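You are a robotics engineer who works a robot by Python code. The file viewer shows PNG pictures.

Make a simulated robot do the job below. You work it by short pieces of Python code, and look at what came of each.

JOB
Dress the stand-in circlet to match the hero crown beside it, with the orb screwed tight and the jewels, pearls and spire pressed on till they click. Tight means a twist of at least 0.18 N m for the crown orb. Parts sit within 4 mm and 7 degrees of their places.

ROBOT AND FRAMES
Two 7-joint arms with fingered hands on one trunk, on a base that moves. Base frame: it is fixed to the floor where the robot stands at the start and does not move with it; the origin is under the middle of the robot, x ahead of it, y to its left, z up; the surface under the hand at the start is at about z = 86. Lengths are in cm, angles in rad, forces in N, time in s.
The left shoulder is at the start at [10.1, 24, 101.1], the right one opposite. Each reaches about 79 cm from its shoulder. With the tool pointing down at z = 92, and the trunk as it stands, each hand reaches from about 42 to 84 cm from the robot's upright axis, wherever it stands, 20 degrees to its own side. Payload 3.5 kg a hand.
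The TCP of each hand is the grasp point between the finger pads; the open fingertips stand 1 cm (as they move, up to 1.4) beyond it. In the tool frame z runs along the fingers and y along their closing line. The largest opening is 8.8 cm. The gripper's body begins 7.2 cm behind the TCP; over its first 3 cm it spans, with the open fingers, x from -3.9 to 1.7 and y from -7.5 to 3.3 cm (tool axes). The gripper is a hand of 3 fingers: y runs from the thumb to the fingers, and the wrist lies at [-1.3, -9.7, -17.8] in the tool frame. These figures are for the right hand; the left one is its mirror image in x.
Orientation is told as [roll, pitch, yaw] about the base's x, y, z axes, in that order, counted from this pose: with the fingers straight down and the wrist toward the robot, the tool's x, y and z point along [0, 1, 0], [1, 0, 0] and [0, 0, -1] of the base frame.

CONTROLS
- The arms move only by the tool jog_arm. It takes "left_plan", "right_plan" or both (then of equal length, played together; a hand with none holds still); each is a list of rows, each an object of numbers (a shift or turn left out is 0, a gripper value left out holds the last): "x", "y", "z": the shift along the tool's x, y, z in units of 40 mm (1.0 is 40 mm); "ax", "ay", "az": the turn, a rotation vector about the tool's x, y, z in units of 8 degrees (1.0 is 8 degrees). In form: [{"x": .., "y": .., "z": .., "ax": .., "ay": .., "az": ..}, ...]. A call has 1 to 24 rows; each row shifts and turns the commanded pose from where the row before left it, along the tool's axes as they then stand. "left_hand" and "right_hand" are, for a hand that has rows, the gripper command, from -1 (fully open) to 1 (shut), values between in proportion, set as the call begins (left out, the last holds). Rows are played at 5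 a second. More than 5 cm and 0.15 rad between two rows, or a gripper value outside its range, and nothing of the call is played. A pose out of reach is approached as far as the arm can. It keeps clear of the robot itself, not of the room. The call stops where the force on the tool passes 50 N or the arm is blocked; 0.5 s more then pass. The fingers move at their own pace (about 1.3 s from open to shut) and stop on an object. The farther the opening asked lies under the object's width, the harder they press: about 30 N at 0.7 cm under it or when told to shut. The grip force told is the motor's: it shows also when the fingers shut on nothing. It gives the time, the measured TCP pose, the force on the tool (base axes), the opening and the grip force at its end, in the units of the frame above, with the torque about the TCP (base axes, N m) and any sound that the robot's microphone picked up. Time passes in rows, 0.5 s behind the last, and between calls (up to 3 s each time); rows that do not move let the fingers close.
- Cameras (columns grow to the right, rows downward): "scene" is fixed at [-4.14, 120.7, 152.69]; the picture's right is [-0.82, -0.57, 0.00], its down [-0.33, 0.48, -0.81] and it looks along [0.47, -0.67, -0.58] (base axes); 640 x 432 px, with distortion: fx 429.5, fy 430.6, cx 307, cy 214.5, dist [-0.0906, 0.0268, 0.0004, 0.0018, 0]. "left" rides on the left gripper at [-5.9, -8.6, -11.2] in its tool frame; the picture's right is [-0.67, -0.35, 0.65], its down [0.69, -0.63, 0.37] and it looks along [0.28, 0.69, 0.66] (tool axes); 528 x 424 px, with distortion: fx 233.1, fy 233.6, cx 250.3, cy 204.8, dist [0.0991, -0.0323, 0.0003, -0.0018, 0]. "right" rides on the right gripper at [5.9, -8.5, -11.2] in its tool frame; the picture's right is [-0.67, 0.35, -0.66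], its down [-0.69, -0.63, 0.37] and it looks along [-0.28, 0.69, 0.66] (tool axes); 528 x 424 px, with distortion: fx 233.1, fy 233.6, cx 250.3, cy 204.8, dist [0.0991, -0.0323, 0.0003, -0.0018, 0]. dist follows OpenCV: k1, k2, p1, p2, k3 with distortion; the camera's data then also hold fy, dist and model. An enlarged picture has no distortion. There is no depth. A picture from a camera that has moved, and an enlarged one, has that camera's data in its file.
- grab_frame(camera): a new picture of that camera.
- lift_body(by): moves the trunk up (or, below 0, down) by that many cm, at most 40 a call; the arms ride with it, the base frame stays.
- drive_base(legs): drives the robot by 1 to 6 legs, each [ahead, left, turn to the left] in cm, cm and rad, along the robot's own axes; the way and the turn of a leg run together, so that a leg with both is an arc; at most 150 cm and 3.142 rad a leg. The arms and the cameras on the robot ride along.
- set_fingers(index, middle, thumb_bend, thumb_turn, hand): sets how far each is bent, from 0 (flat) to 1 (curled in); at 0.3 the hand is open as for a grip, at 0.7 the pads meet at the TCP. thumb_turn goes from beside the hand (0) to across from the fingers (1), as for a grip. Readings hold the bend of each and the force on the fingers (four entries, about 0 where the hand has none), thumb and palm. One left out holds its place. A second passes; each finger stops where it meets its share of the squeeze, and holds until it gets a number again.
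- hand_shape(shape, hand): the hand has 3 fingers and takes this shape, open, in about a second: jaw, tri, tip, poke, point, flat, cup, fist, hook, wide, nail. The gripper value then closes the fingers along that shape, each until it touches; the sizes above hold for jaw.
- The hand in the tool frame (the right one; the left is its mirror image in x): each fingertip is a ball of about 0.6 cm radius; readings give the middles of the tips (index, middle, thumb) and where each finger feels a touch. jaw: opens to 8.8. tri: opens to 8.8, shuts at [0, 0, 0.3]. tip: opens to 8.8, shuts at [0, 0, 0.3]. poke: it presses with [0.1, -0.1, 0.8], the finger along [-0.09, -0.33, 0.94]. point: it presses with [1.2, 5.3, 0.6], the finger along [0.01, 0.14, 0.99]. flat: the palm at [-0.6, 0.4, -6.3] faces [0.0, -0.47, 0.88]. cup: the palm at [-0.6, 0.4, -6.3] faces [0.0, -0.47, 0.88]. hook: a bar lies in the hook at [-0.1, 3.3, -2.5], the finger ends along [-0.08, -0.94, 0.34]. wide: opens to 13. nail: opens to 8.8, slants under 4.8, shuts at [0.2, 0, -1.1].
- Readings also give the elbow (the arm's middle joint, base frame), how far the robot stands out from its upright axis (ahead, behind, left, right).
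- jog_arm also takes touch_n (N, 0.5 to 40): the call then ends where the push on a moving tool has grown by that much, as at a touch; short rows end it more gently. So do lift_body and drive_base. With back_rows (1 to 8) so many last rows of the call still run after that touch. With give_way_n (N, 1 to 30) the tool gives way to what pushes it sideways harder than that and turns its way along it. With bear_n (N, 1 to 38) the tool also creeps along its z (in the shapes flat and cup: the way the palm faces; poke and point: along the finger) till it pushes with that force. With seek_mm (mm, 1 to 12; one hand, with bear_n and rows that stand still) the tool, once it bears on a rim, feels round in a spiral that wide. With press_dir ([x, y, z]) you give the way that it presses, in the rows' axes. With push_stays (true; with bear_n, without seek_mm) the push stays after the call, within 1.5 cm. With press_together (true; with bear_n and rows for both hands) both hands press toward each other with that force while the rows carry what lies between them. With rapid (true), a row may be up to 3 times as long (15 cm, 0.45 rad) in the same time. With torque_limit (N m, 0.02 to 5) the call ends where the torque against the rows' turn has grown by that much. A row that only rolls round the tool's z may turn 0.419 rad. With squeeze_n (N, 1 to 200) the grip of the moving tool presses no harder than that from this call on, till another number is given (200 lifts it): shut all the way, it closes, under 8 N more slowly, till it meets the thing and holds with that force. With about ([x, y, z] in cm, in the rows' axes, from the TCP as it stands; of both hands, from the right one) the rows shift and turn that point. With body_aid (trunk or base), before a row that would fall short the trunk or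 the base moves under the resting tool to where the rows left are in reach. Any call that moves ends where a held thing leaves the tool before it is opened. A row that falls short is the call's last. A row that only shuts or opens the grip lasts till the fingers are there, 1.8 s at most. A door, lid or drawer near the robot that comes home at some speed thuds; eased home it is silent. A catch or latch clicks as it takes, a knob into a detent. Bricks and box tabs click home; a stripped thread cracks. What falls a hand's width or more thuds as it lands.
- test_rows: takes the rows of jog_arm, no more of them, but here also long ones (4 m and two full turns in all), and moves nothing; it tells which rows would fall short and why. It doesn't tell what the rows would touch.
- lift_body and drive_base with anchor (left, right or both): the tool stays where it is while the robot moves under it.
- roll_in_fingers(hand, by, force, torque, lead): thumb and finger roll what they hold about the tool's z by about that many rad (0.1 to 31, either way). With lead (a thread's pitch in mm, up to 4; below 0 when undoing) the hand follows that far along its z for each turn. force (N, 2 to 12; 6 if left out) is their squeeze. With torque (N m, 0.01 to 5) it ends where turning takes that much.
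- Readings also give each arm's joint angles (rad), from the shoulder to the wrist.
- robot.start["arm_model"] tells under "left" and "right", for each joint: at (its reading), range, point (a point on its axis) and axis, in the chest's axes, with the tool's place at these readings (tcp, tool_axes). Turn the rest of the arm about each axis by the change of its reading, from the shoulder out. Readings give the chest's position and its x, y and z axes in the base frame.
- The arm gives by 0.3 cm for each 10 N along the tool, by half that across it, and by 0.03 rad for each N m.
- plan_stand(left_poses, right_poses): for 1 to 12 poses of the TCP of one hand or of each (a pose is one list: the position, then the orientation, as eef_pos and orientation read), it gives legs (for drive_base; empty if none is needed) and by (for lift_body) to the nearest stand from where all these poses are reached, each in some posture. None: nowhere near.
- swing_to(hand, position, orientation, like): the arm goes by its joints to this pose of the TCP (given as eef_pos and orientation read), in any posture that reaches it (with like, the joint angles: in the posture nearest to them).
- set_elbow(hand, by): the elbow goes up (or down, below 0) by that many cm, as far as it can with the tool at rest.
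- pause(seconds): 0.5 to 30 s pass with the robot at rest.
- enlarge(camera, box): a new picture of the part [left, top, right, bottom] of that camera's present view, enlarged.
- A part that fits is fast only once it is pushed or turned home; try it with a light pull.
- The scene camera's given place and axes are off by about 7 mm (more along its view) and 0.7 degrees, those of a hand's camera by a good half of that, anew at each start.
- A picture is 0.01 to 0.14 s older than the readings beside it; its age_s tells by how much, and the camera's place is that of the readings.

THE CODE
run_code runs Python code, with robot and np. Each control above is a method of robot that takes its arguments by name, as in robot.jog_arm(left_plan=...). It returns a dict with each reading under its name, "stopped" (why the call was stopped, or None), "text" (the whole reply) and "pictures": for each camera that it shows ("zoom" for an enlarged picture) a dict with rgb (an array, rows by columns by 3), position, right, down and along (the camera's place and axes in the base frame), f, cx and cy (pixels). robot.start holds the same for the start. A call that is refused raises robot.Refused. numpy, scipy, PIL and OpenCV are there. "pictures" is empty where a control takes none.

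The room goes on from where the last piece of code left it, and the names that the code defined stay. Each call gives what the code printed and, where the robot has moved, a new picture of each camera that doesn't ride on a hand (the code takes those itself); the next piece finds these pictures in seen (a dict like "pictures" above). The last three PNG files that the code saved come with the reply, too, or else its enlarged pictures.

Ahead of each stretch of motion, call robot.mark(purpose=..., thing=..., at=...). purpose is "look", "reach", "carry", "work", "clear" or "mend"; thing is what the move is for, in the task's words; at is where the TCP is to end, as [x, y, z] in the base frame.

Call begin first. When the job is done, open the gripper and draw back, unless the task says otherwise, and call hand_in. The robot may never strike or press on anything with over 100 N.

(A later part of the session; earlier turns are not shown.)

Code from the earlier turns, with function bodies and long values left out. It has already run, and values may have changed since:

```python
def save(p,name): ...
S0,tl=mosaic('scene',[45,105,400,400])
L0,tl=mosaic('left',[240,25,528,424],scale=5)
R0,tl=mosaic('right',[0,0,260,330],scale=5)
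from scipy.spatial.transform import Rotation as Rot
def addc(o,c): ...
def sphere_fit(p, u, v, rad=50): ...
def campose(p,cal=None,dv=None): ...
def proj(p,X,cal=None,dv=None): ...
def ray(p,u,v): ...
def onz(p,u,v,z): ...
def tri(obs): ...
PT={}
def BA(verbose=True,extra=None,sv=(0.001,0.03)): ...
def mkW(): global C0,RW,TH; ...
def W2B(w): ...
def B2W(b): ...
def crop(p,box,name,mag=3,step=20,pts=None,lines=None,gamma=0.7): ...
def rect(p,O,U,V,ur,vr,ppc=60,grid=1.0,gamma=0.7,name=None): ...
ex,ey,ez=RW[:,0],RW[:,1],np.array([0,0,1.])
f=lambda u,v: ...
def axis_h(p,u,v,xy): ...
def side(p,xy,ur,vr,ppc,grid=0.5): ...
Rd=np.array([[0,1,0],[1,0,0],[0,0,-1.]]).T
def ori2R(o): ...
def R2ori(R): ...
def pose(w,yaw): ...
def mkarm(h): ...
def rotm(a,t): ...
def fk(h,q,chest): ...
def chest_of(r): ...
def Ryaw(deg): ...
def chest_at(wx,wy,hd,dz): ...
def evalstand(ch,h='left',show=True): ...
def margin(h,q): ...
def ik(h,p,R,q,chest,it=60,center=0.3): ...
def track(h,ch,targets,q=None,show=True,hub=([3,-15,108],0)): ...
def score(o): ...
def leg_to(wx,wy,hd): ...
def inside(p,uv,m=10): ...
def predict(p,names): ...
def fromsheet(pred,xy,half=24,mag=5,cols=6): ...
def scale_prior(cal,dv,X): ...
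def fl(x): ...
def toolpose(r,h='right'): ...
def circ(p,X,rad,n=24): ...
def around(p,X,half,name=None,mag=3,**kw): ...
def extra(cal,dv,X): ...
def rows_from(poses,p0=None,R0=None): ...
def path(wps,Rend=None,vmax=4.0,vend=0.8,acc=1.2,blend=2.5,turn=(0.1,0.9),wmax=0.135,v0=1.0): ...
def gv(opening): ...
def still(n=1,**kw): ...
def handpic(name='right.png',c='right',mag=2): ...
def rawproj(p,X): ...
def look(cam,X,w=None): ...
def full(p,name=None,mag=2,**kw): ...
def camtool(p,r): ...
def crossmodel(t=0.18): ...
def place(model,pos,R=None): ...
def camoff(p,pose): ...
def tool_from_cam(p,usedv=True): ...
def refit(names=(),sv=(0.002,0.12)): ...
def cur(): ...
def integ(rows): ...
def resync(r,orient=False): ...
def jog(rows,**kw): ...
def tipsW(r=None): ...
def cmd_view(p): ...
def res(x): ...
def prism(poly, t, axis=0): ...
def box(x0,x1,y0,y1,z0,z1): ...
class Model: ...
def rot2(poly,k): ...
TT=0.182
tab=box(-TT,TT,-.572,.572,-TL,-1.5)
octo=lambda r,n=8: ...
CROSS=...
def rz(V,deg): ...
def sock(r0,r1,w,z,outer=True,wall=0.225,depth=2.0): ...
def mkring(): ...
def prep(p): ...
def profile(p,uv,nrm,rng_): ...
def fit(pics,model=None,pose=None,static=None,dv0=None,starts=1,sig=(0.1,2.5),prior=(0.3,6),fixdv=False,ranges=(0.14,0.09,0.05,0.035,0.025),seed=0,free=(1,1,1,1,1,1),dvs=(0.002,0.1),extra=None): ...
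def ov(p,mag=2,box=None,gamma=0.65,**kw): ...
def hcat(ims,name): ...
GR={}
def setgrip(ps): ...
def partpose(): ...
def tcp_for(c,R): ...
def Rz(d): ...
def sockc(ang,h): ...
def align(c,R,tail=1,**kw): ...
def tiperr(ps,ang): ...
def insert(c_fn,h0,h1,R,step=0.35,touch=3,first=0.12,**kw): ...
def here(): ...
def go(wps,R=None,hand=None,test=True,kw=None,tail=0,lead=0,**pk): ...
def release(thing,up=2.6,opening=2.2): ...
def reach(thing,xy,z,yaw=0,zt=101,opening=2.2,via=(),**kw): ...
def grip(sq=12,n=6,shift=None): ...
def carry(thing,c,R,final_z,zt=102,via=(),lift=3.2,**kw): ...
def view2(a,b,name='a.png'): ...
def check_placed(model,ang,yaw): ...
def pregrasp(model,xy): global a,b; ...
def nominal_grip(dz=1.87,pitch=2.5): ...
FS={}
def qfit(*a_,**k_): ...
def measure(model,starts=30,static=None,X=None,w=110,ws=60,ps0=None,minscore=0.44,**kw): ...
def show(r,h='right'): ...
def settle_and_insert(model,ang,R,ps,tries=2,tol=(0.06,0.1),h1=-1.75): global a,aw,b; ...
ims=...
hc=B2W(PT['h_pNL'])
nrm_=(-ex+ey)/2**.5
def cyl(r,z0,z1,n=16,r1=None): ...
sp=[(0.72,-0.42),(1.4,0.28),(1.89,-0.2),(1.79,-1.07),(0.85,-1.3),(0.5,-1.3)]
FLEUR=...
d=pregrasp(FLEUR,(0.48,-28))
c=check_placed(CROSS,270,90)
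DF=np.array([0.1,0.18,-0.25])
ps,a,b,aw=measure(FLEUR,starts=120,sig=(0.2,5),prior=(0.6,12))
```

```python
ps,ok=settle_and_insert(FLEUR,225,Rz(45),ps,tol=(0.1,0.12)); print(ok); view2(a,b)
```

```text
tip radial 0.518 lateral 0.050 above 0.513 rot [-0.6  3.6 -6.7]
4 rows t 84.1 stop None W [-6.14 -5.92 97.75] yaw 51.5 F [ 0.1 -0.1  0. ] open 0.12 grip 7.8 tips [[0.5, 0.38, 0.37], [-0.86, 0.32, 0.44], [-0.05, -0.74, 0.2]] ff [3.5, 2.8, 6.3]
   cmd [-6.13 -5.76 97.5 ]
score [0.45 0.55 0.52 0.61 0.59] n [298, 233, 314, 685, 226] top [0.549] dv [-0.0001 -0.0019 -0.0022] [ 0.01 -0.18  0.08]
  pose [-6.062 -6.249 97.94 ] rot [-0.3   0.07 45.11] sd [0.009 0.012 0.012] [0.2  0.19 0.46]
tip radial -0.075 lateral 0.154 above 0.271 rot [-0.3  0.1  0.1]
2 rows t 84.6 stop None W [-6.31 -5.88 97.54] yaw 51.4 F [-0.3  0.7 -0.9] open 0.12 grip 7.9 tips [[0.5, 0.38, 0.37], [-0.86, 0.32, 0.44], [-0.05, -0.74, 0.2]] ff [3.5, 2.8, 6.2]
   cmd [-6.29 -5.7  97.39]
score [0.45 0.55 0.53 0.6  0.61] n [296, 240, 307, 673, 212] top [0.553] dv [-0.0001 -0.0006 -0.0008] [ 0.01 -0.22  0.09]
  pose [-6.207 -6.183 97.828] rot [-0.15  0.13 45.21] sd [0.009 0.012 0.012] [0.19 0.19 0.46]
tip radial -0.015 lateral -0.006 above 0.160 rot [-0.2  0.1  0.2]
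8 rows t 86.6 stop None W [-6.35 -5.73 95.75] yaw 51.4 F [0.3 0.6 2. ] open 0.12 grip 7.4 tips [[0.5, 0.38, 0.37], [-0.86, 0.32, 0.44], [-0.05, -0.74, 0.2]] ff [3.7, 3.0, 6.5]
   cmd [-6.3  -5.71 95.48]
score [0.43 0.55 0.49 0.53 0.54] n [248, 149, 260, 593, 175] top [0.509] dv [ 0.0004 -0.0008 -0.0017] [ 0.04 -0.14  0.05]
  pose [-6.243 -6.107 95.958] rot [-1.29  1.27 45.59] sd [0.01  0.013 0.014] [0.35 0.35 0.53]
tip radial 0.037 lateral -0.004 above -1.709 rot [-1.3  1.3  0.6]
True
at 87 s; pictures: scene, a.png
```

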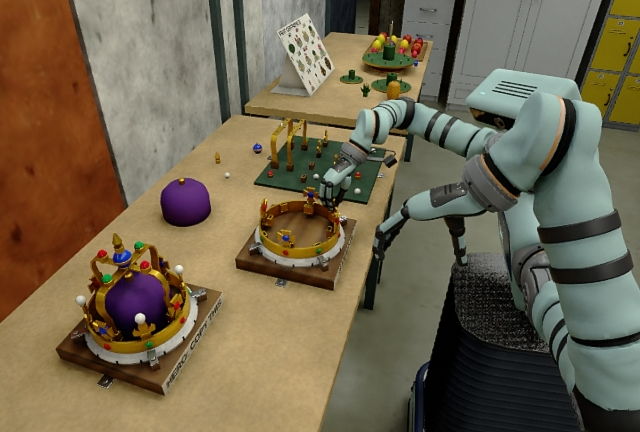

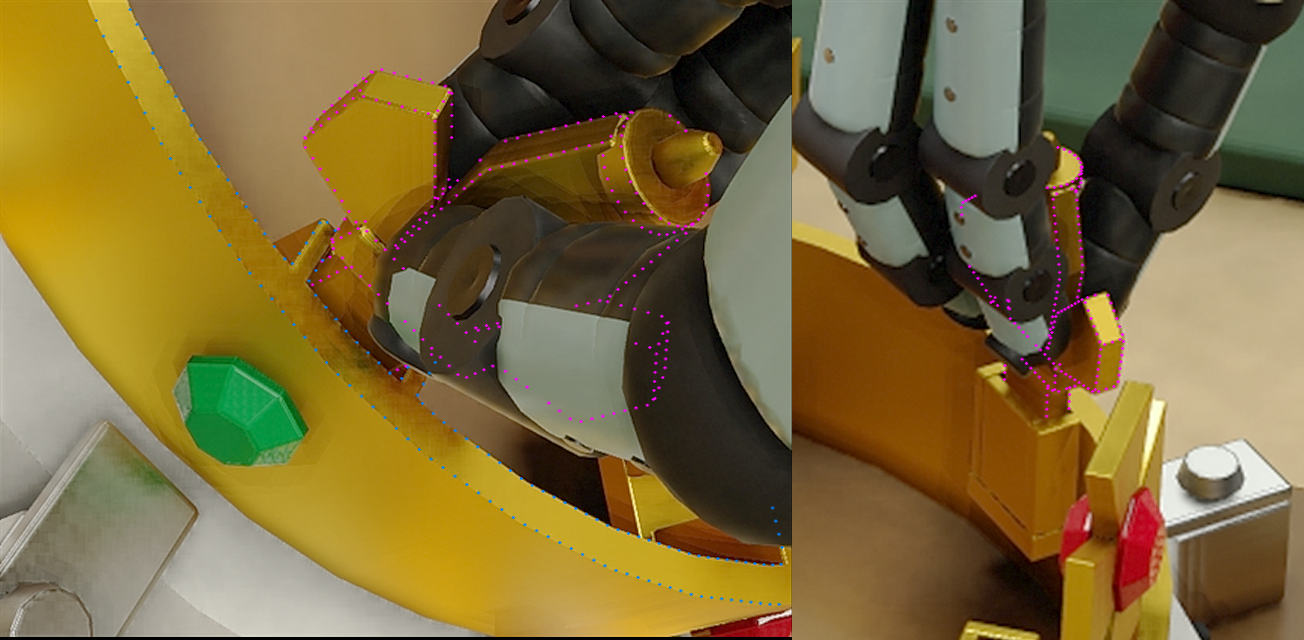

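```python
setgrip(ps); print(GR['p'],Rot.from_matrix(Rd@GR['R']).as_euler('xyz',degrees=True))
def fleur_grip():
    GR['p']=np.array([-0.18,-0.22,-0.28]); GR['R']=Rd.T@Rot.from_euler('yz',[4.5,-3],degrees=True).as_matrix()
r=release('fleur',up=4.6)
r=reach('second fleur',(0.48+0.17,-36+0.35),90.85,zt=100.3)
d=pregrasp(FLEUR,(0.48,-36)); c=check_placed(FLEUR,225,45)
hcat([ov(a,1.0),ov(b,1.0,[170,0,490,400]),ov(c,1.0,[170,0,490,430])],'b.png')
assert np.abs(d-DF).max()<0.45
r=grip(sq=8,shift=DF-d)
fleur_grip()
r=carry('second fleur',sockc(45,0.4),Rz(45),95.7,zt=102.8)
ps,a,b,aw=measure(FLEUR,starts=120,sig=(0.2,5),prior=(0.6,12)); tiperr(ps,45); view2(a,b)
```

```text
[-0.2879856  -0.22414449 -0.49929816] [-2.01513929  6.91371803 -6.0944272 ]
5 rows t 89.0 stop None W [ -6.22  -5.72 100.22] yaw 51.4 F [-0.1  1.  -0.7] open 2.34 grip 0.1 tips [[0.48, 1.69, 0.26], [-0.95, 1.66, 0.35], [0.03, -1.76, 0.14]] ff [0.0, 0.0, 0.0]
   cmd [ -6.3   -5.71 100.08]
13 rows t 92.7 stop None W [  0.66 -35.73  91.06] yaw 0.1 F [-0.  -1.4 -0.3] open 2.34 grip 0.1 tips [[0.48, 1.69, 0.26], [-0.95, 1.66, 0.35], [0.03, -1.76, 0.14]] ff [0.1, 0.1, 0.0]
   cmd [  0.65 -35.65  90.85]
score [0.33] n [51] top [0.38  0.356 0.353 0.345 0.334] dv [ 0.     -0.0006  0.0002] [ 0.08 -0.01  0.05]
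score [0.51 0.45 0.58] n [247, 29, 250] top [0.542 0.524 0.422 0.406 0.387] dv [-0.0007 -0.0004 -0.0007] [-0.03 -0.16  0.02]
  pose [  0.459 -35.998  91.14 ] rot [-0.02  0.23  0.13] sd [0.01  0.028 0.021] [0.49 0.35 0.35]
tool fit [  0.65 -35.8   90.93] tool - part [ 0.19  0.2  -0.21]
score [0.6] n [258] top [0.599 0.599 0.599 0.599 0.599] dv [0. 0. 0.] [0. 0. 0.]
  pose [-6.246 -6.21  95.919] rot [ 0.69 -0.68 45.56] sd [0.016 0.064 0.046] [0.53 0.35 0.39]
6 rows t 94.3 stop None W [  0.61 -35.8   90.82] yaw 0.1 F [ 0.  -0.1 -0.1] open 0.06 grip 8.3 tips [[0.46, 0.5, 0.32], [-0.9, 0.49, 0.3], [-0.07, -0.63, 0.23]] ff [3.8, 3.2, 7.5]
   cmd [  0.56 -35.67  90.81]
20 rows t 99.2 stop None W [ 6.02  6.43 98.13] yaw 47.9 F [-0.3  0.5 -0.4] open 0.01 grip 7.4 tips [[0.46, 0.5, 0.32], [-0.92, 0.41, 0.25], [-0.07, -0.63, 0.23]] ff [4.7, 2.9, 7.7]
   cmd [ 6.24  6.51 97.81]
score [0.42 0.71 0.53 0.71 0.54] n [293, 114, 304, 430, 276] top [0.579] dv [-0.0014  0.0003 -0.0013] [-0.08 -0.03  0.06]
  pose [ 6.228  6.223 98.298] rot [ 1.1  -2.19 43.33] sd [0.009 0.011 0.013] [0.19 0.2  0.43]
tip radial 0.176 lateral 0.070 above 0.633 rot [ 1.1 -2.2 -1.7]
at 99 s; pictures: scene, b.png, a.png
```

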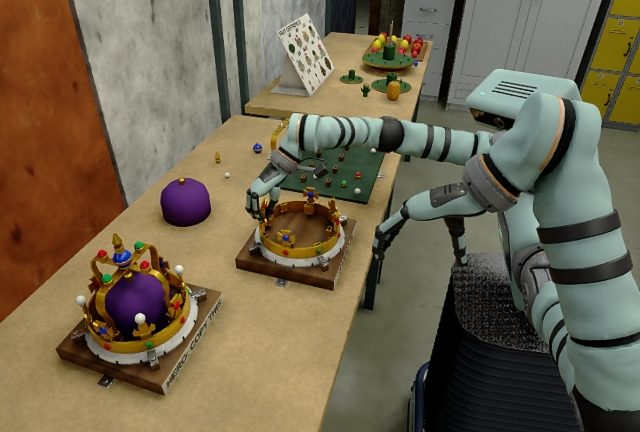

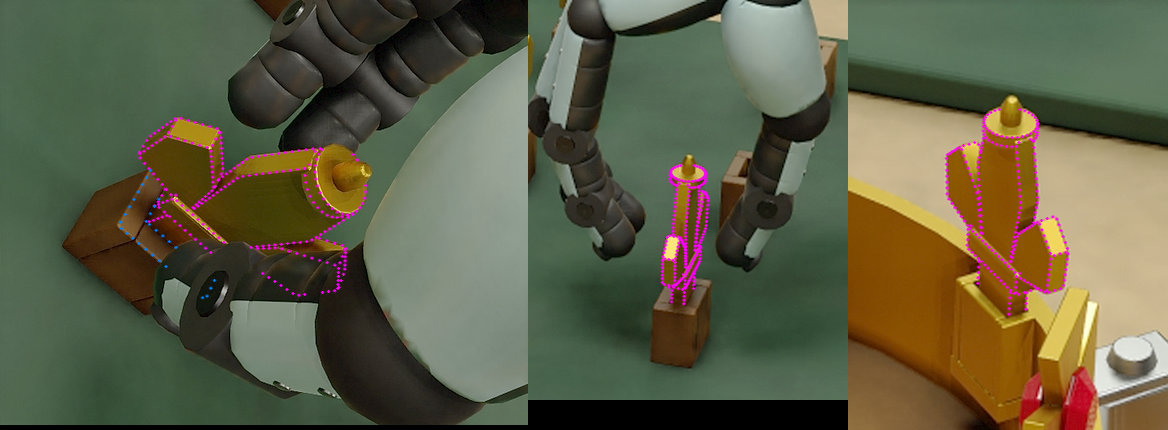

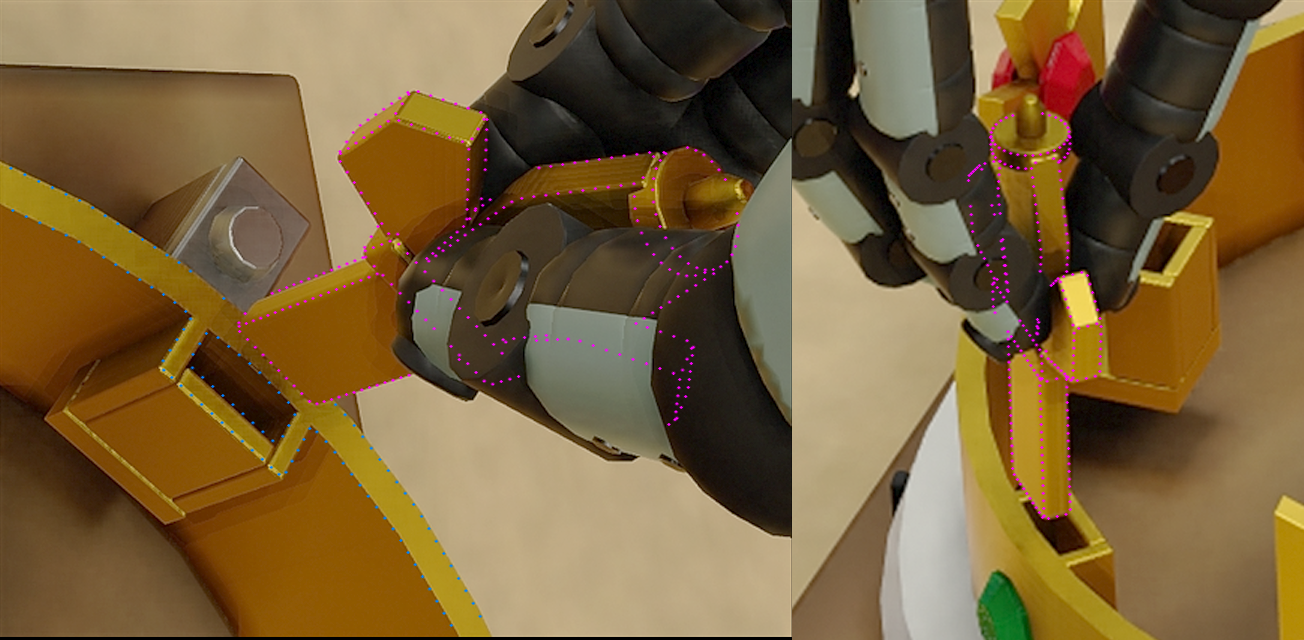

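```python
FS['ok']=True
_m=measure
def measure(*a_,**k_):
    k_.setdefault('minscore',0.40); return _m(*a_,**k_)
ps,ok=settle_and_insert(FLEUR,45,Rz(45),ps,tol=(0.1,0.12)); print(ok); view2(a,b)
```

```text
tip radial 0.176 lateral 0.070 above 0.633 rot [ 1.1 -2.2 -1.7]
3 rows t 100.1 stop None W [ 6.09  6.36 97.59] yaw 49.3 F [ 0.9 -0.3  0.1] open 0.01 grip 8.3 tips [[0.46, 0.5, 0.32], [-0.92, 0.41, 0.25], [-0.07, -0.63, 0.23]] ff [4.6, 3.3, 8.0]
   cmd [ 6.21  6.48 97.33]
score [0.43 0.71 0.51 0.7  0.53] n [290, 109, 311, 425, 276] top [0.572] dv [-0.0021  0.0003 -0.0023] [-0.11 -0.13  0.1 ]
  pose [ 6.262  6.111 97.731] rot [ 0.05  0.22 45.26] sd [0.009 0.011 0.013] [0.19 0.2  0.43]
tip radial -0.051 lateral -0.103 above 0.062 rot [0.  0.2 0.3]
7 rows t 101.9 stop None W [ 6.16  6.58 95.74] yaw 49.8 F [-0.1  0.8 -0.1] open 0.01 grip 8.2 tips [[0.46, 0.5, 0.32], [-0.92, 0.41, 0.25], [-0.07, -0.63, 0.23]] ff [4.7, 3.5, 8.1]
   cmd [ 6.17  6.59 95.51]
score [0.41 0.67 0.5  0.69 0.5 ] n [230, 118, 236, 412, 230] top [0.558] dv [-0.0017 -0.0004 -0.0015] [-0.02 -0.11  0.11]
  pose [ 6.315  6.269 95.981] rot [ 0.49  0.05 47.16] sd [0.01  0.011 0.014] [0.39 0.4  0.49]
tip radial 0.109 lateral 0.002 above -1.687 rot [0.5 0.1 2.2]
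True
at 102 s; pictures: scene, a.png
```

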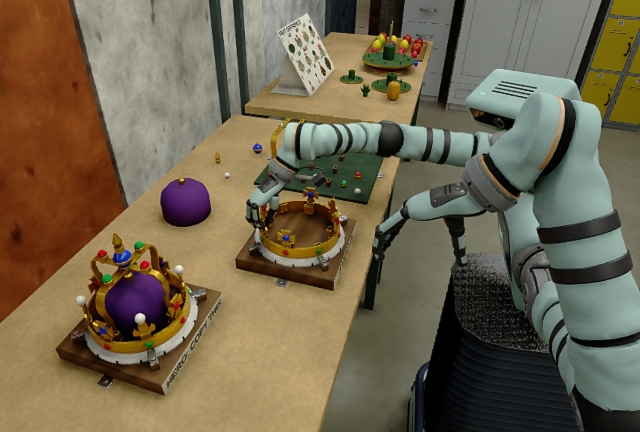

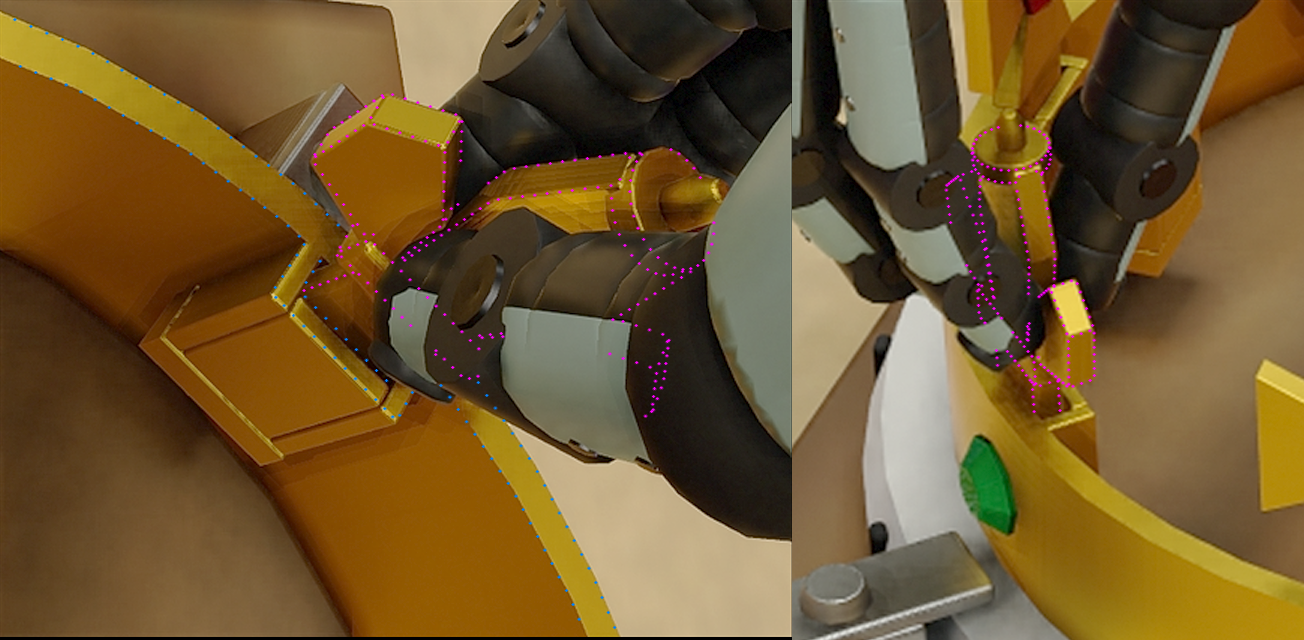

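```python
r=release('second fleur',up=4.8)
r=reach('third fleur',(7.96+0.12,-44+0.33),90.8,zt=100.5)
d=pregrasp(FLEUR,(7.96,-44)); c=check_placed(FLEUR,45,45)
hcat([ov(a,1.0),ov(b,1.0),ov(c,1.0,[170,0,490,430])],'b.png')
GRs=dict(GR); fleur_grip(); 
for yw in (-45,135):
    tp,tR=tcp_for(sockc(135,0.4),Rz(yw))
    print(yw,robot.test_rows(right_plan=rows_from(path([[8,-44,103],[tp[0],tp[1],103],tp],tR,vmax=8,acc=4,wmax=0.3)))['text'][:300])
```

```text
6 rows t 104.6 stop None W [  6.16   6.61 100.44] yaw 49.7 F [-0.  -0.4  0. ] open 2.01 grip 0.1 tips [[0.47, 1.7, 0.25], [-0.96, 1.65, 0.43], [-0.14, -1.74, 0.33]] ff [0.0, 0.1, 0.0]
   cmd [  6.17   6.59 100.31]
18 rows t 109.3 stop None W [  7.96 -43.7   90.97] yaw 0.1 F [ 0.  -0.2  0.1] open 2.01 grip 0.2 tips [[0.47, 1.7, 0.25], [-0.96, 1.65, 0.43], [-0.14, -1.74, 0.33]] ff [0.0, 0.0, 0.0]
   cmd [  8.08 -43.67  90.8 ]
score [0.47] n [50] top [0.498 0.498 0.498 0.498 0.423] dv [-0.0002 -0.0006  0.    ] [ 0.06 -0.04  0.06]
score [0.5  0.5  0.58] n [235, 28, 254] top [0.539 0.537 0.537 0.537 0.396] dv [-0.0001 -0.0003 -0.0002] [ 0.02 -0.05 -0.02]
  pose [  7.952 -43.997  91.125] rot [0.12 0.76 0.09] sd [0.011 0.028 0.02 ] [0.5  0.36 0.37]
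tool fit [  8.   -43.68  90.85] tool - part [ 0.05  0.32 -0.28]
score [0.58] n [253] top [0.584 0.584 0.584 0.584 0.584] dv [0. 0. 0.] [0. 0. 0.]
  pose [ 6.217  6.241 95.895] rot [ 0.91 -0.87 46.54] sd [0.028 0.058 0.049] [0.64 0.49 0.45]
-45 right hand would fall short: row 10, 11 (row 10: the arm would meet the robot's body; short by 3.6 cm and 0.0 rad; the last pose is in reach with the trunk moved by -5.0 cm; with body_aid the robot looks for a place from which the rows are in reach)
right fingertips at the last pose, as now bent (ba
135 every row is in reach
right fingertips at the last pose, as now bent (base frame): [[32.8, 60.8, 97.8], [33.4, 62.0, 97.7], [36.1, 59.9, 97.5]]
at 109 s; pictures: scene, b.png
```

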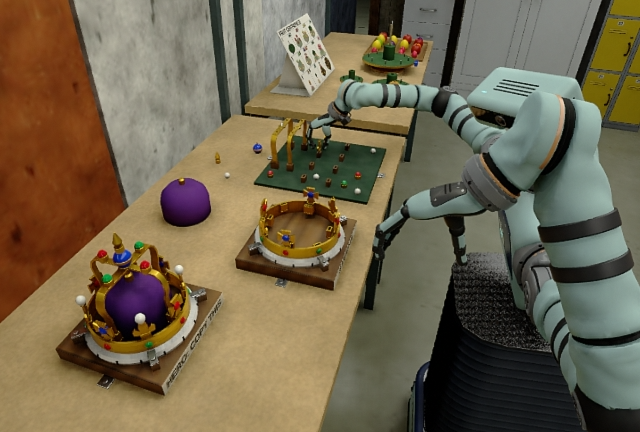

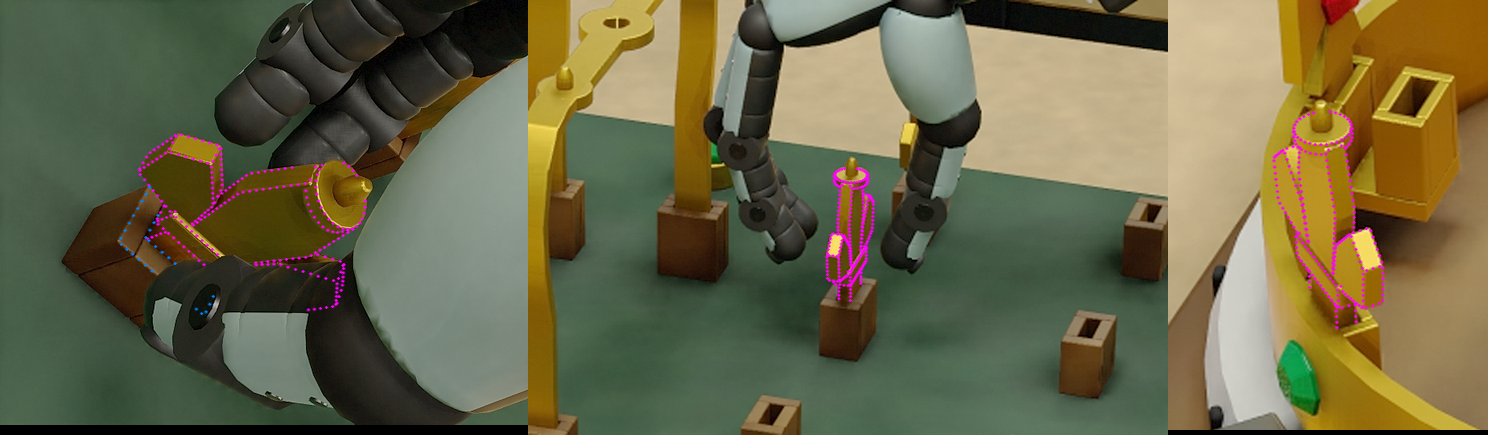

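```python
r=grip(sq=8,shift=DF-d)
GR['p']=np.array([-0.18,-0.18,-0.33]); GR['R']=Rd.T@Rot.from_euler('yz',[3.5,-3],degrees=True).as_matrix()
r=carry('third fleur',sockc(135,0.4),Rz(135),95.7,zt=102.9,wmax=0.145,turn=(0.1,0.93))
ps,a,b,aw=measure(FLEUR,starts=120,sig=(0.2,5),prior=(0.6,12)); tiperr(ps,135); view2(a,b)
```

```text
6 rows t 110.8 stop None W [  7.92 -43.87  90.99] yaw 0.1 F [-0.2  0.1  0. ] open 0.02 grip 7.9 tips [[0.54, 0.58, 0.37], [-1.01, 0.63, 0.26], [0.01, -0.58, 0.3]] ff [4.5, 2.5, 7.6]
   cmd [  8.13 -43.81  90.83]
13 rows t 114.5 stop None W [  0.74 -18.   102.99] yaw 75.4 F [-0.2  0.4 -0.6] open 0.02 grip 7.8 tips [[0.59, 0.67, 0.31], [-0.96, 0.58, 0.24], [0.01, -0.58, 0.3]] ff [4.6, 2.7, 7.5]
   cmd [  0.6  -18.02 102.9 ]
13 rows t 118.0 stop None W [-6.46  5.96 97.82] yaw 137.5 F [-0.7 -0.8 -1. ] open 0.02 grip 7.9 tips [[0.59, 0.67, 0.31], [-0.89, 0.72, 0.32], [0.01, -0.58, 0.3]] ff [5.0, 3.2, 7.8]
   cmd [-6.48  6.21 97.75]
score [0.45 0.76 0.57 0.73 0.5 ] n [292, 107, 280, 415, 271] top [0.594] dv [-0.0017 -0.0009 -0.0023] [ 0.02 -0.16  0.03]
  pose [-6.288  6.162 98.021] rot [  1.56  -1.44 136.88] sd [0.008 0.012 0.012] [0.29 0.17 0.5 ]
tip radial 0.117 lateral 0.203 above 0.355 rot [ 1.6 -1.4  1.9]
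at 118 s; pictures: scene, a.png
```

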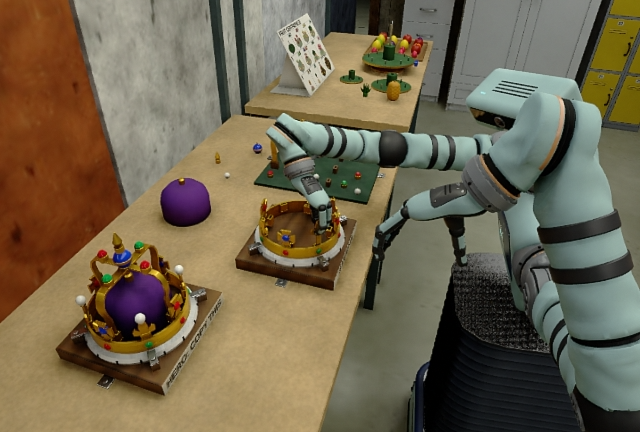

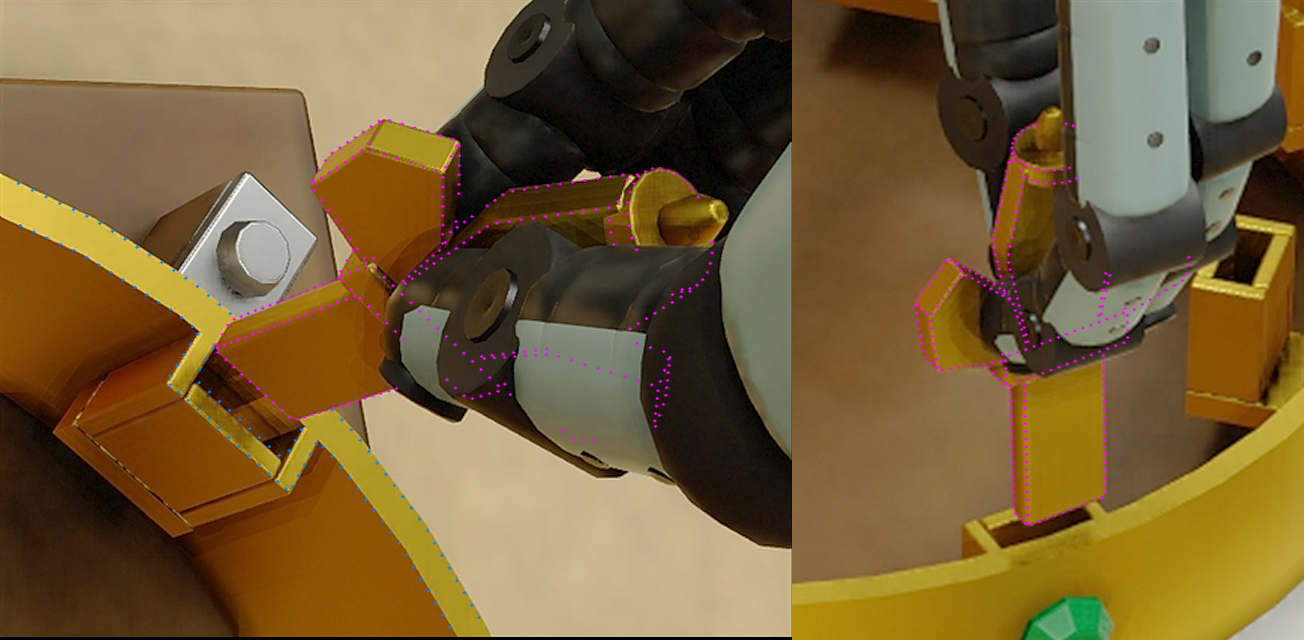

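```python
RS=8.8
ps,ok=settle_and_insert(FLEUR,135,Rz(135),ps,tol=(0.1,0.12)); print(ok); view2(a,b)
```

```text
tip radial 0.102 lateral 0.203 above 0.355 rot [ 1.6 -1.4  1.9]
2 rows t 118.6 stop None W [-6.3   6.22 97.86] yaw 136.1 F [-0.9 -0.  -1.2] open 0.02 grip 8.4 tips [[0.59, 0.67, 0.31], [-0.89, 0.72, 0.32], [0.01, -0.58, 0.3]] ff [4.9, 3.0, 7.9]
   cmd [-6.4   6.28 97.55]
score [0.44 0.74 0.54 0.71 0.5 ] n [296, 110, 285, 419, 270] top [0.579] dv [-0.001  -0.0007  0.0001] [-0.02 -0.13 -0.02]
  pose [-6.331  6.294 97.794] rot [  0.02  -0.05 135.62] sd [0.008 0.012 0.011] [0.31 0.17 0.48]
tip radial 0.131 lateral 0.028 above 0.126 rot [ 0.  -0.1  0.6]
2 rows t 119.1 stop None W [-6.34  6.28 97.76] yaw 136.0 F [-0.3  1.1 -0.6] open 0.02 grip 7.9 tips [[0.59, 0.67, 0.31], [-0.89, 0.72, 0.32], [0.01, -0.58, 0.3]] ff [5.0, 3.1, 7.8]
   cmd [-6.29  6.21 97.59]
score [0.44 0.75 0.55 0.72 0.5 ] n [297, 113, 285, 423, 271] top [0.584] dv [-0.0008 -0.0009 -0.0009] [-0.02 -0.09  0.02]
  pose [-6.236  6.313 97.849] rot [ -0.08  -0.16 135.48] sd [0.008 0.012 0.011] [0.3  0.16 0.49]
tip radial 0.085 lateral -0.060 above 0.180 rot [-0.1 -0.2  0.5]
8 rows t 121.1 stop None W [-6.12  6.07 95.76] yaw 136.0 F [-0.2 -0.  -0.5] open 0.02 grip 7.9 tips [[0.59, 0.67, 0.31], [-0.89, 0.72, 0.32], [0.01, -0.58, 0.3]] ff [5.2, 3.3, 7.9]
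   cmd [-6.27  6.1  95.66]
score [0.45 0.75 0.51 0.72 0.47] n [232, 108, 235, 409, 215] top [0.579] dv [-0.0008 -0.0016 -0.0016] [ 0.04 -0.15  0.06]
  pose [-6.123  6.103 96.003] rot [  0.37  -0.54 135.03] sd [0.008 0.013 0.012] [0.53 0.33 0.53]
tip radial -0.117 lateral 0.041 above -1.665 rot [ 0.4 -0.5  0. ]
True
at 121 s; pictures: scene, a.png
```

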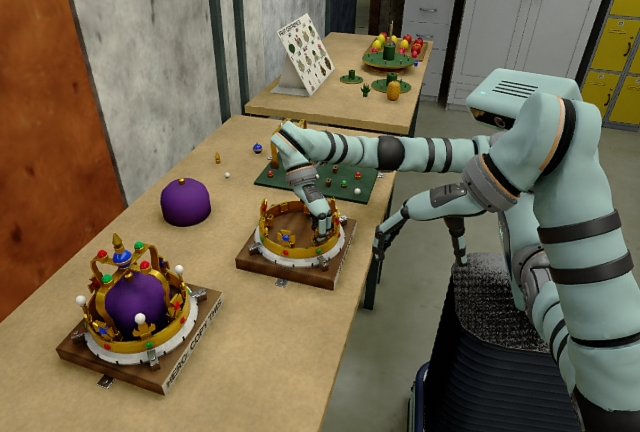

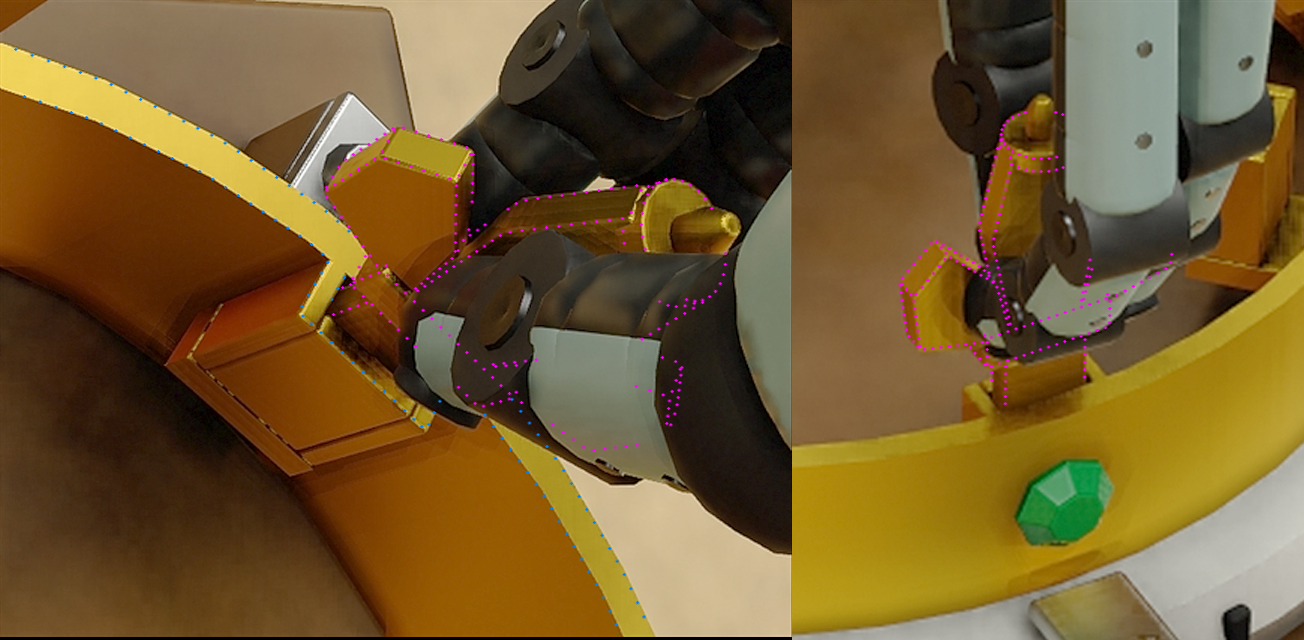

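```python
r=release('third fleur',up=4.8)
r=reach('fourth fleur',(7.96+0.15,-52+0.25),90.8,zt=100.6,wmax=0.148,vmax=4.4)
d=pregrasp(FLEUR,(7.96,-52)); c=check_placed(FLEUR,135,135)
hcat([ov(a,1.0),ov(b,1.0,[170,0,490,400]),ov(c,1.0,[170,0,490,430])],'b.png')
assert np.abs(d-DF).max()<0.45
r=grip(sq=8,shift=DF-d)
GR['p']=np.array([-0.18,-0.12,-0.3]); GR['R']=Rd.T@Rot.from_euler('yz',[3,-2],degrees=True).as_matrix()
r=carry('fourth fleur',sockc(315,0.35),Rz(-45),95.7,zt=100.8)
ps,a,b,aw=measure(FLEUR,starts=120,sig=(0.2,5),prior=(0.6,12)); tiperr(ps,315); view2(a,b)
```

```text
6 rows t 124.0 stop None W [ -6.26   6.08 100.67] yaw 135.9 F [0.9 0.  0.8] open 1.98 grip 0.0 tips [[0.56, 1.67, 0.41], [-0.94, 1.65, 0.38], [0.03, -1.75, 0.28]] ff [0.0, 0.0, 0.0]
   cmd [ -6.27   6.1  100.46]
24 rows t 129.9 stop None W [  7.95 -51.67  90.83] yaw -0.2 F [-0.3  0.8  0.1] open 1.99 grip 0.0 tips [[0.56, 1.67, 0.41], [-0.94, 1.65, 0.38], [0.03, -1.75, 0.28]] ff [0.0, 0.1, 0.1]
   cmd [  8.11 -51.75  90.8 ]
score [0.5] n [48] top [0.516 0.516 0.516 0.516 0.515] dv [-0.0003 -0.0003 -0.0001] [ 0.02 -0.05  0.04]
score [0.5  0.5  0.62] n [237, 27, 254] top [0.562 0.558 0.558 0.558 0.429] dv [-0.      0.     -0.0003] [-0.01 -0.05 -0.08]
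  pose [  7.937 -51.99   91.133] rot [0.15 0.71 0.05] sd [0.01  0.027 0.019] [0.49 0.35 0.35]
tool fit [  8.05 -51.76  90.77] tool - part [ 0.11  0.23 -0.36]
score [0.58] n [286] top [0.584 0.583 0.583 0.582 0.581] dv [0. 0. 0.] [0. 0. 0.]
  pose [-6.089  6.212 95.979] rot [ -0.18  -3.41 134.86] sd [0.018 0.06  0.05 ] [0.64 0.4  0.7 ]
6 rows t 131.5 stop None W [  7.91 -51.74  90.88] yaw -0.2 F [-0.2 -0.   0.3] open 0.0 grip 7.6 tips [[0.58, 0.49, 0.32], [-1.05, 0.55, 0.35], [-0.09, -0.63, 0.3]] ff [5.5, 2.2, 8.4]
   cmd [  8.1  -51.8   90.91]
20 rows t 136.4 stop None W [ 6.38 -6.33 97.95] yaw -42.8 F [ 0.3  0.6 -0.7] open 0.0 grip 7.5 tips [[0.54, 0.67, 0.27], [-0.9, 0.55, 0.26], [0.0, -0.58, 0.29]] ff [5.5, 2.5, 8.1]
   cmd [ 6.44 -6.18 97.73]
score [0.43 0.73 0.51 0.71 0.54] n [318, 117, 331, 422, 339] top [0.576] dv [-0.0012  0.0015  0.0006] [ 0.07 -0.03  0.06]
  pose [ 6.464 -6.379 98.24 ] rot [ -0.71   0.36 -42.55] sd [0.014 0.032 0.027] [0.29 0.18 0.46]
tip radial 0.258 lateral 0.009 above 0.572 rot [-0.7  0.4  2.4]
at 136 s; pictures: scene, b.png, a.png
```

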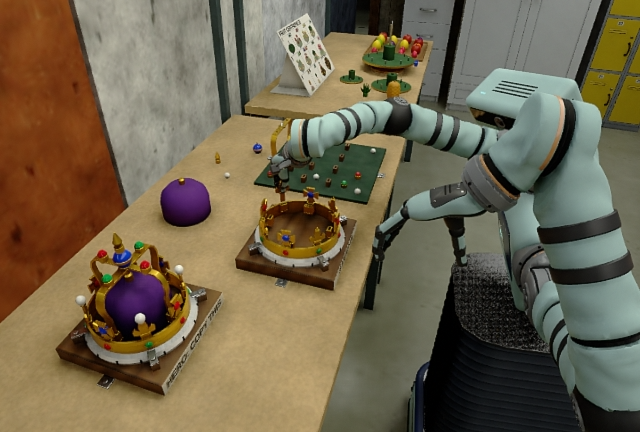

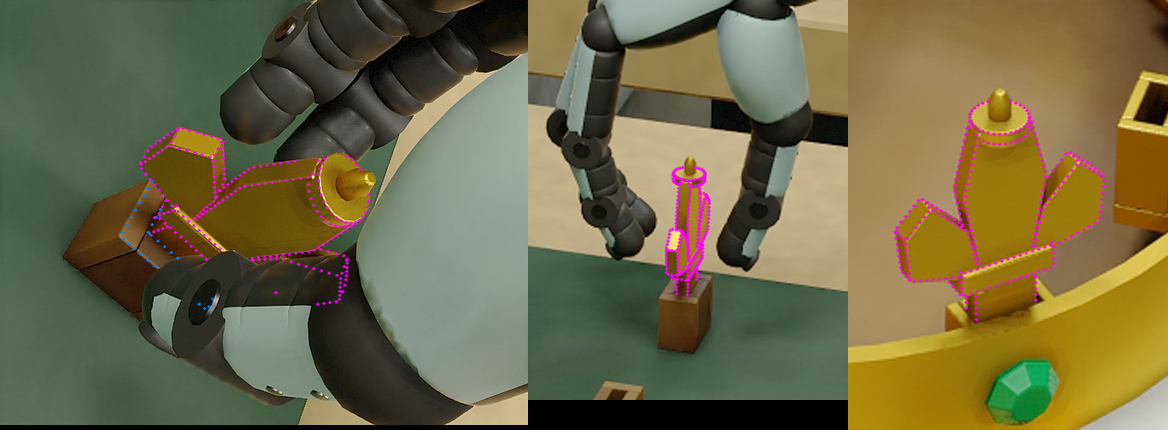

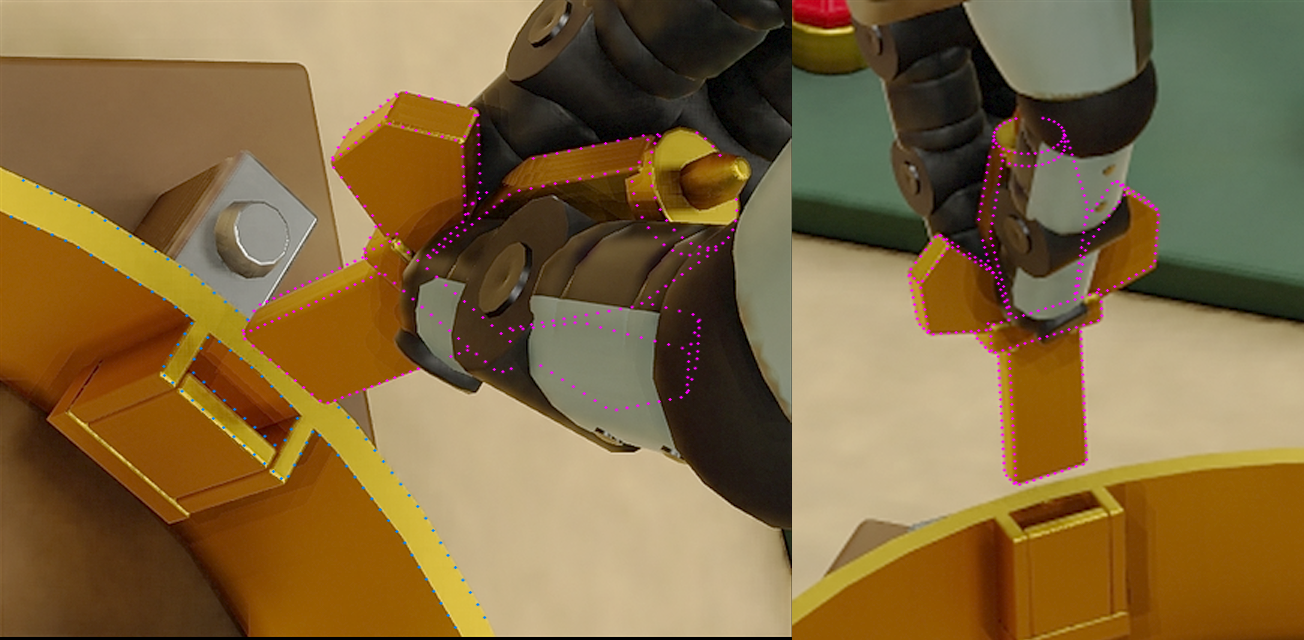

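```python
ps,ok=settle_and_insert(FLEUR,315,Rz(-45),ps,tol=(0.11,0.12),h1=-1.8); print(ok); view2(a,b)
```

```text
tip radial 0.258 lateral 0.009 above 0.572 rot [-0.7  0.4  2.4]
3 rows t 137.4 stop None W [ 6.32 -6.19 97.49] yaw -45.7 F [-0.1 -0.1 -0.1] open 0.0 grip 7.9 tips [[0.54, 0.67, 0.27], [-0.9, 0.55, 0.26], [0.0, -0.58, 0.29]] ff [5.6, 2.4, 8.0]
   cmd [ 6.22 -6.02 97.31]
score [0.41 0.74 0.53 0.71 0.55] n [317, 95, 327, 407, 341] top [0.577] dv [-0.0006  0.0016 -0.0005] [ 0.01 -0.07  0.05]
  pose [ 6.076 -6.23  97.725] rot [  1.39   3.   -45.73] sd [0.013 0.033 0.027] [0.34 0.19 0.5 ]
tip radial -0.309 lateral -0.009 above 0.063 rot [ 1.4  3.  -0.7]
2 rows t 138.0 stop None W [ 6.4  -6.15 97.56] yaw -44.7 F [-0.1  0.6 -0.4] open 0.0 grip 8.0 tips [[0.54, 0.67, 0.27], [-0.9, 0.55, 0.26], [0.0, -0.58, 0.29]] ff [5.6, 2.5, 8.3]
   cmd [ 6.37 -6.04 97.41]
score [0.43 0.71 0.52 0.7  0.57] n [307, 113, 334, 420, 318] top [0.58] dv [-0.0002  0.001  -0.0016] [ 0.04 -0.06  0.1 ]
  pose [ 6.301 -6.234 97.923] rot [ -1.31  -2.85 -44.7 ] sd [0.015 0.037 0.03 ] [0.32 0.19 0.46]
tip radial 0.266 lateral -0.044 above 0.260 rot [-1.3 -2.8  0.3]
False
at 138 s; pictures: scene, a.png
```

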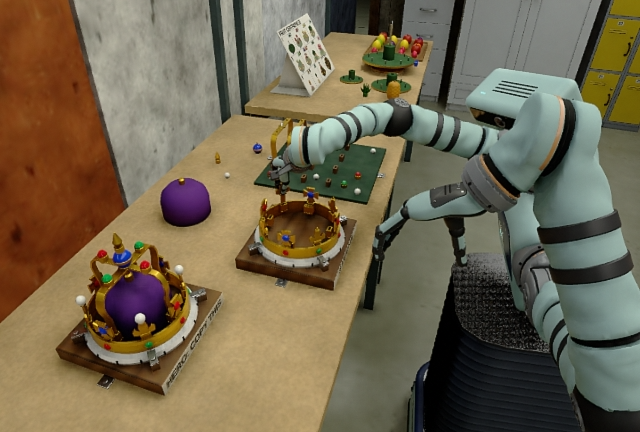

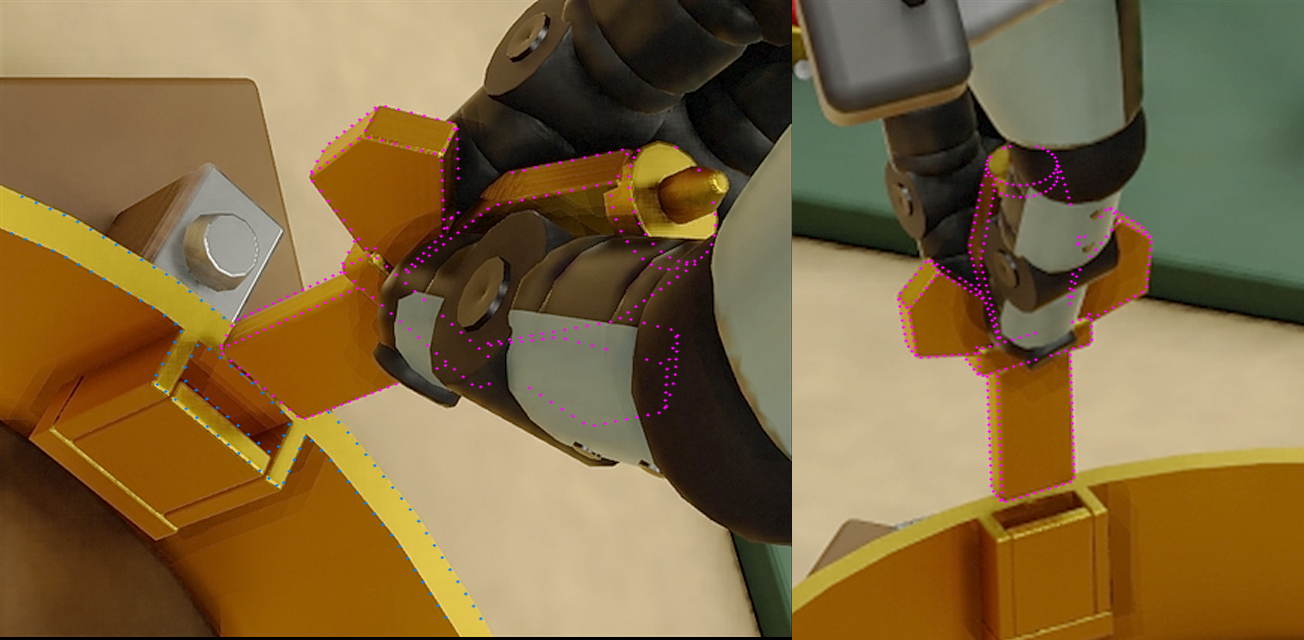

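```python
setgrip(ps)
r=align(sockc(315,0.22),Rz(-45),tail=2)
ps,a,b,aw=measure(FLEUR,starts=60); tiperr(ps,315); view2(a,b)
```

```text
3 rows t 138.8 stop None W [ 6.24 -6.16 97.54] yaw -45.3 F [-0.5 -0.2 -0.4] open 0.0 grip 8.2 tips [[0.54, 0.67, 0.27], [-0.9, 0.55, 0.26], [0.0, -0.58, 0.29]] ff [5.6, 2.4, 8.3]
   cmd [ 6.28 -6.   97.39]
score [0.42 0.73 0.51 0.71 0.55] n [319, 106, 332, 421, 325] top [0.577] dv [-0.0005  0.0018 -0.0011] [-0.04 -0.03  0.07]
  pose [ 6.133 -6.187 97.857] rot [ -0.07   0.13 -44.95] sd [0.014 0.033 0.028] [0.32 0.18 0.47]
tip radial -0.098 lateral -0.043 above 0.188 rot [-0.1  0.1  0.1]
at 139 s; pictures: scene, a.png
```

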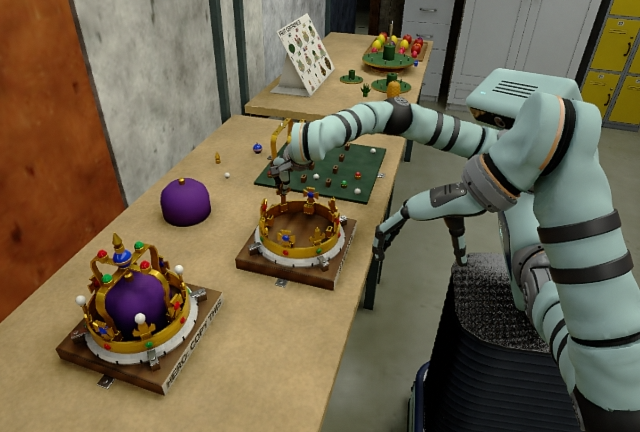

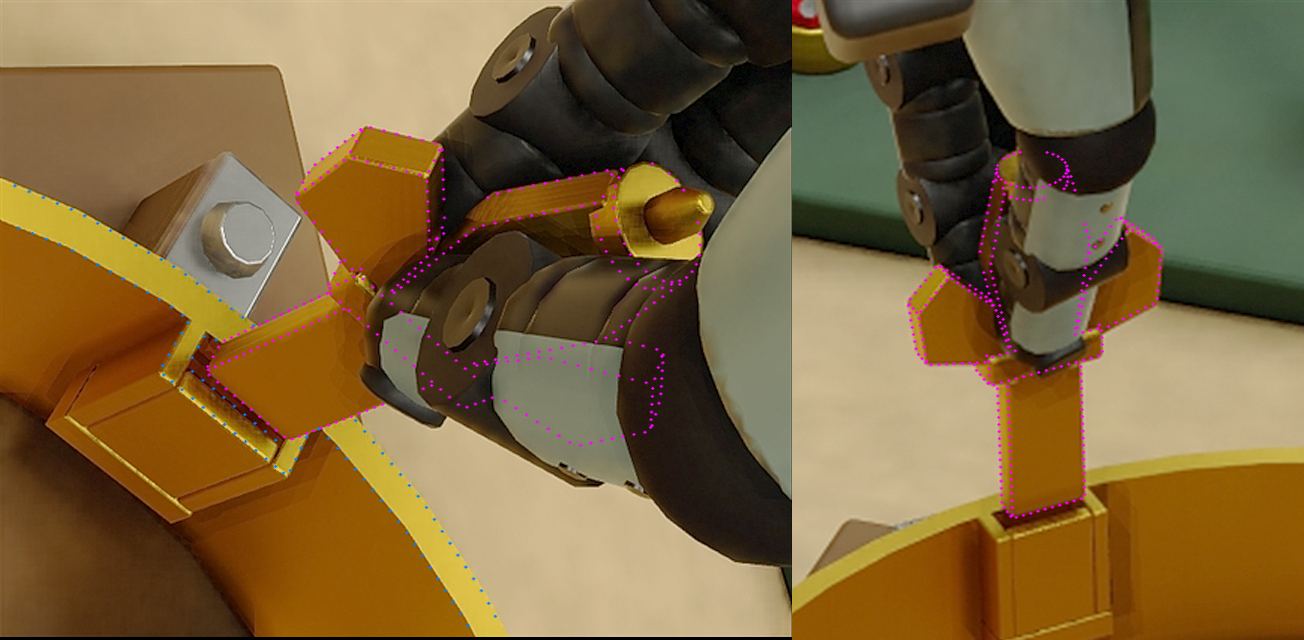

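```python
ps,ok=settle_and_insert(FLEUR,315,Rz(-45),ps,tol=(0.11,0.12),h1=-1.8,tries=0); print(ok); view2(a,b)
```

```text
tip radial -0.098 lateral -0.043 above 0.188 rot [-0.1  0.1  0.1]
8 rows t 141.2 stop stopped in row 8 (right hand): the force on the tool changed by as much as was asked; the commanded pose now lies on the row's line, as far along as the tool got W [ 6.39 -6.06 95.7 ] yaw -45.3 F [ 1.5 -1.   1. ] open 0.0 grip 8.0 tips [[0.54, 0.67, 0.27], [-0.9, 0.69, 0.3], [-0.04, -0.66, 0.29]] ff [5.5, 2.3, 7.8]
   extra {'stopped in row 8 (right hand)': "the force on the tool changed by as much as was asked; the commanded pose now lies on the row's line, as far along as the tool got"}
   resync; planned [ 6.38 -6.04 95.4 ] now [ 6.35 -6.02 95.68]
score [0.39 0.72 0.47 0.68 0.55] n [250, 104, 257, 404, 265] top [0.557] dv [ 0.      0.0016 -0.001 ] [ 0.03 -0.01 -0.  ]
  pose [ 6.243 -6.15  95.978] rot [  0.77   1.25 -43.81] sd [0.015 0.038 0.032] [0.53 0.36 0.52]
tip radial -0.127 lateral 0.118 above -1.689 rot [0.8 1.2 1.2]
True
at 141 s; pictures: scene, a.png
```

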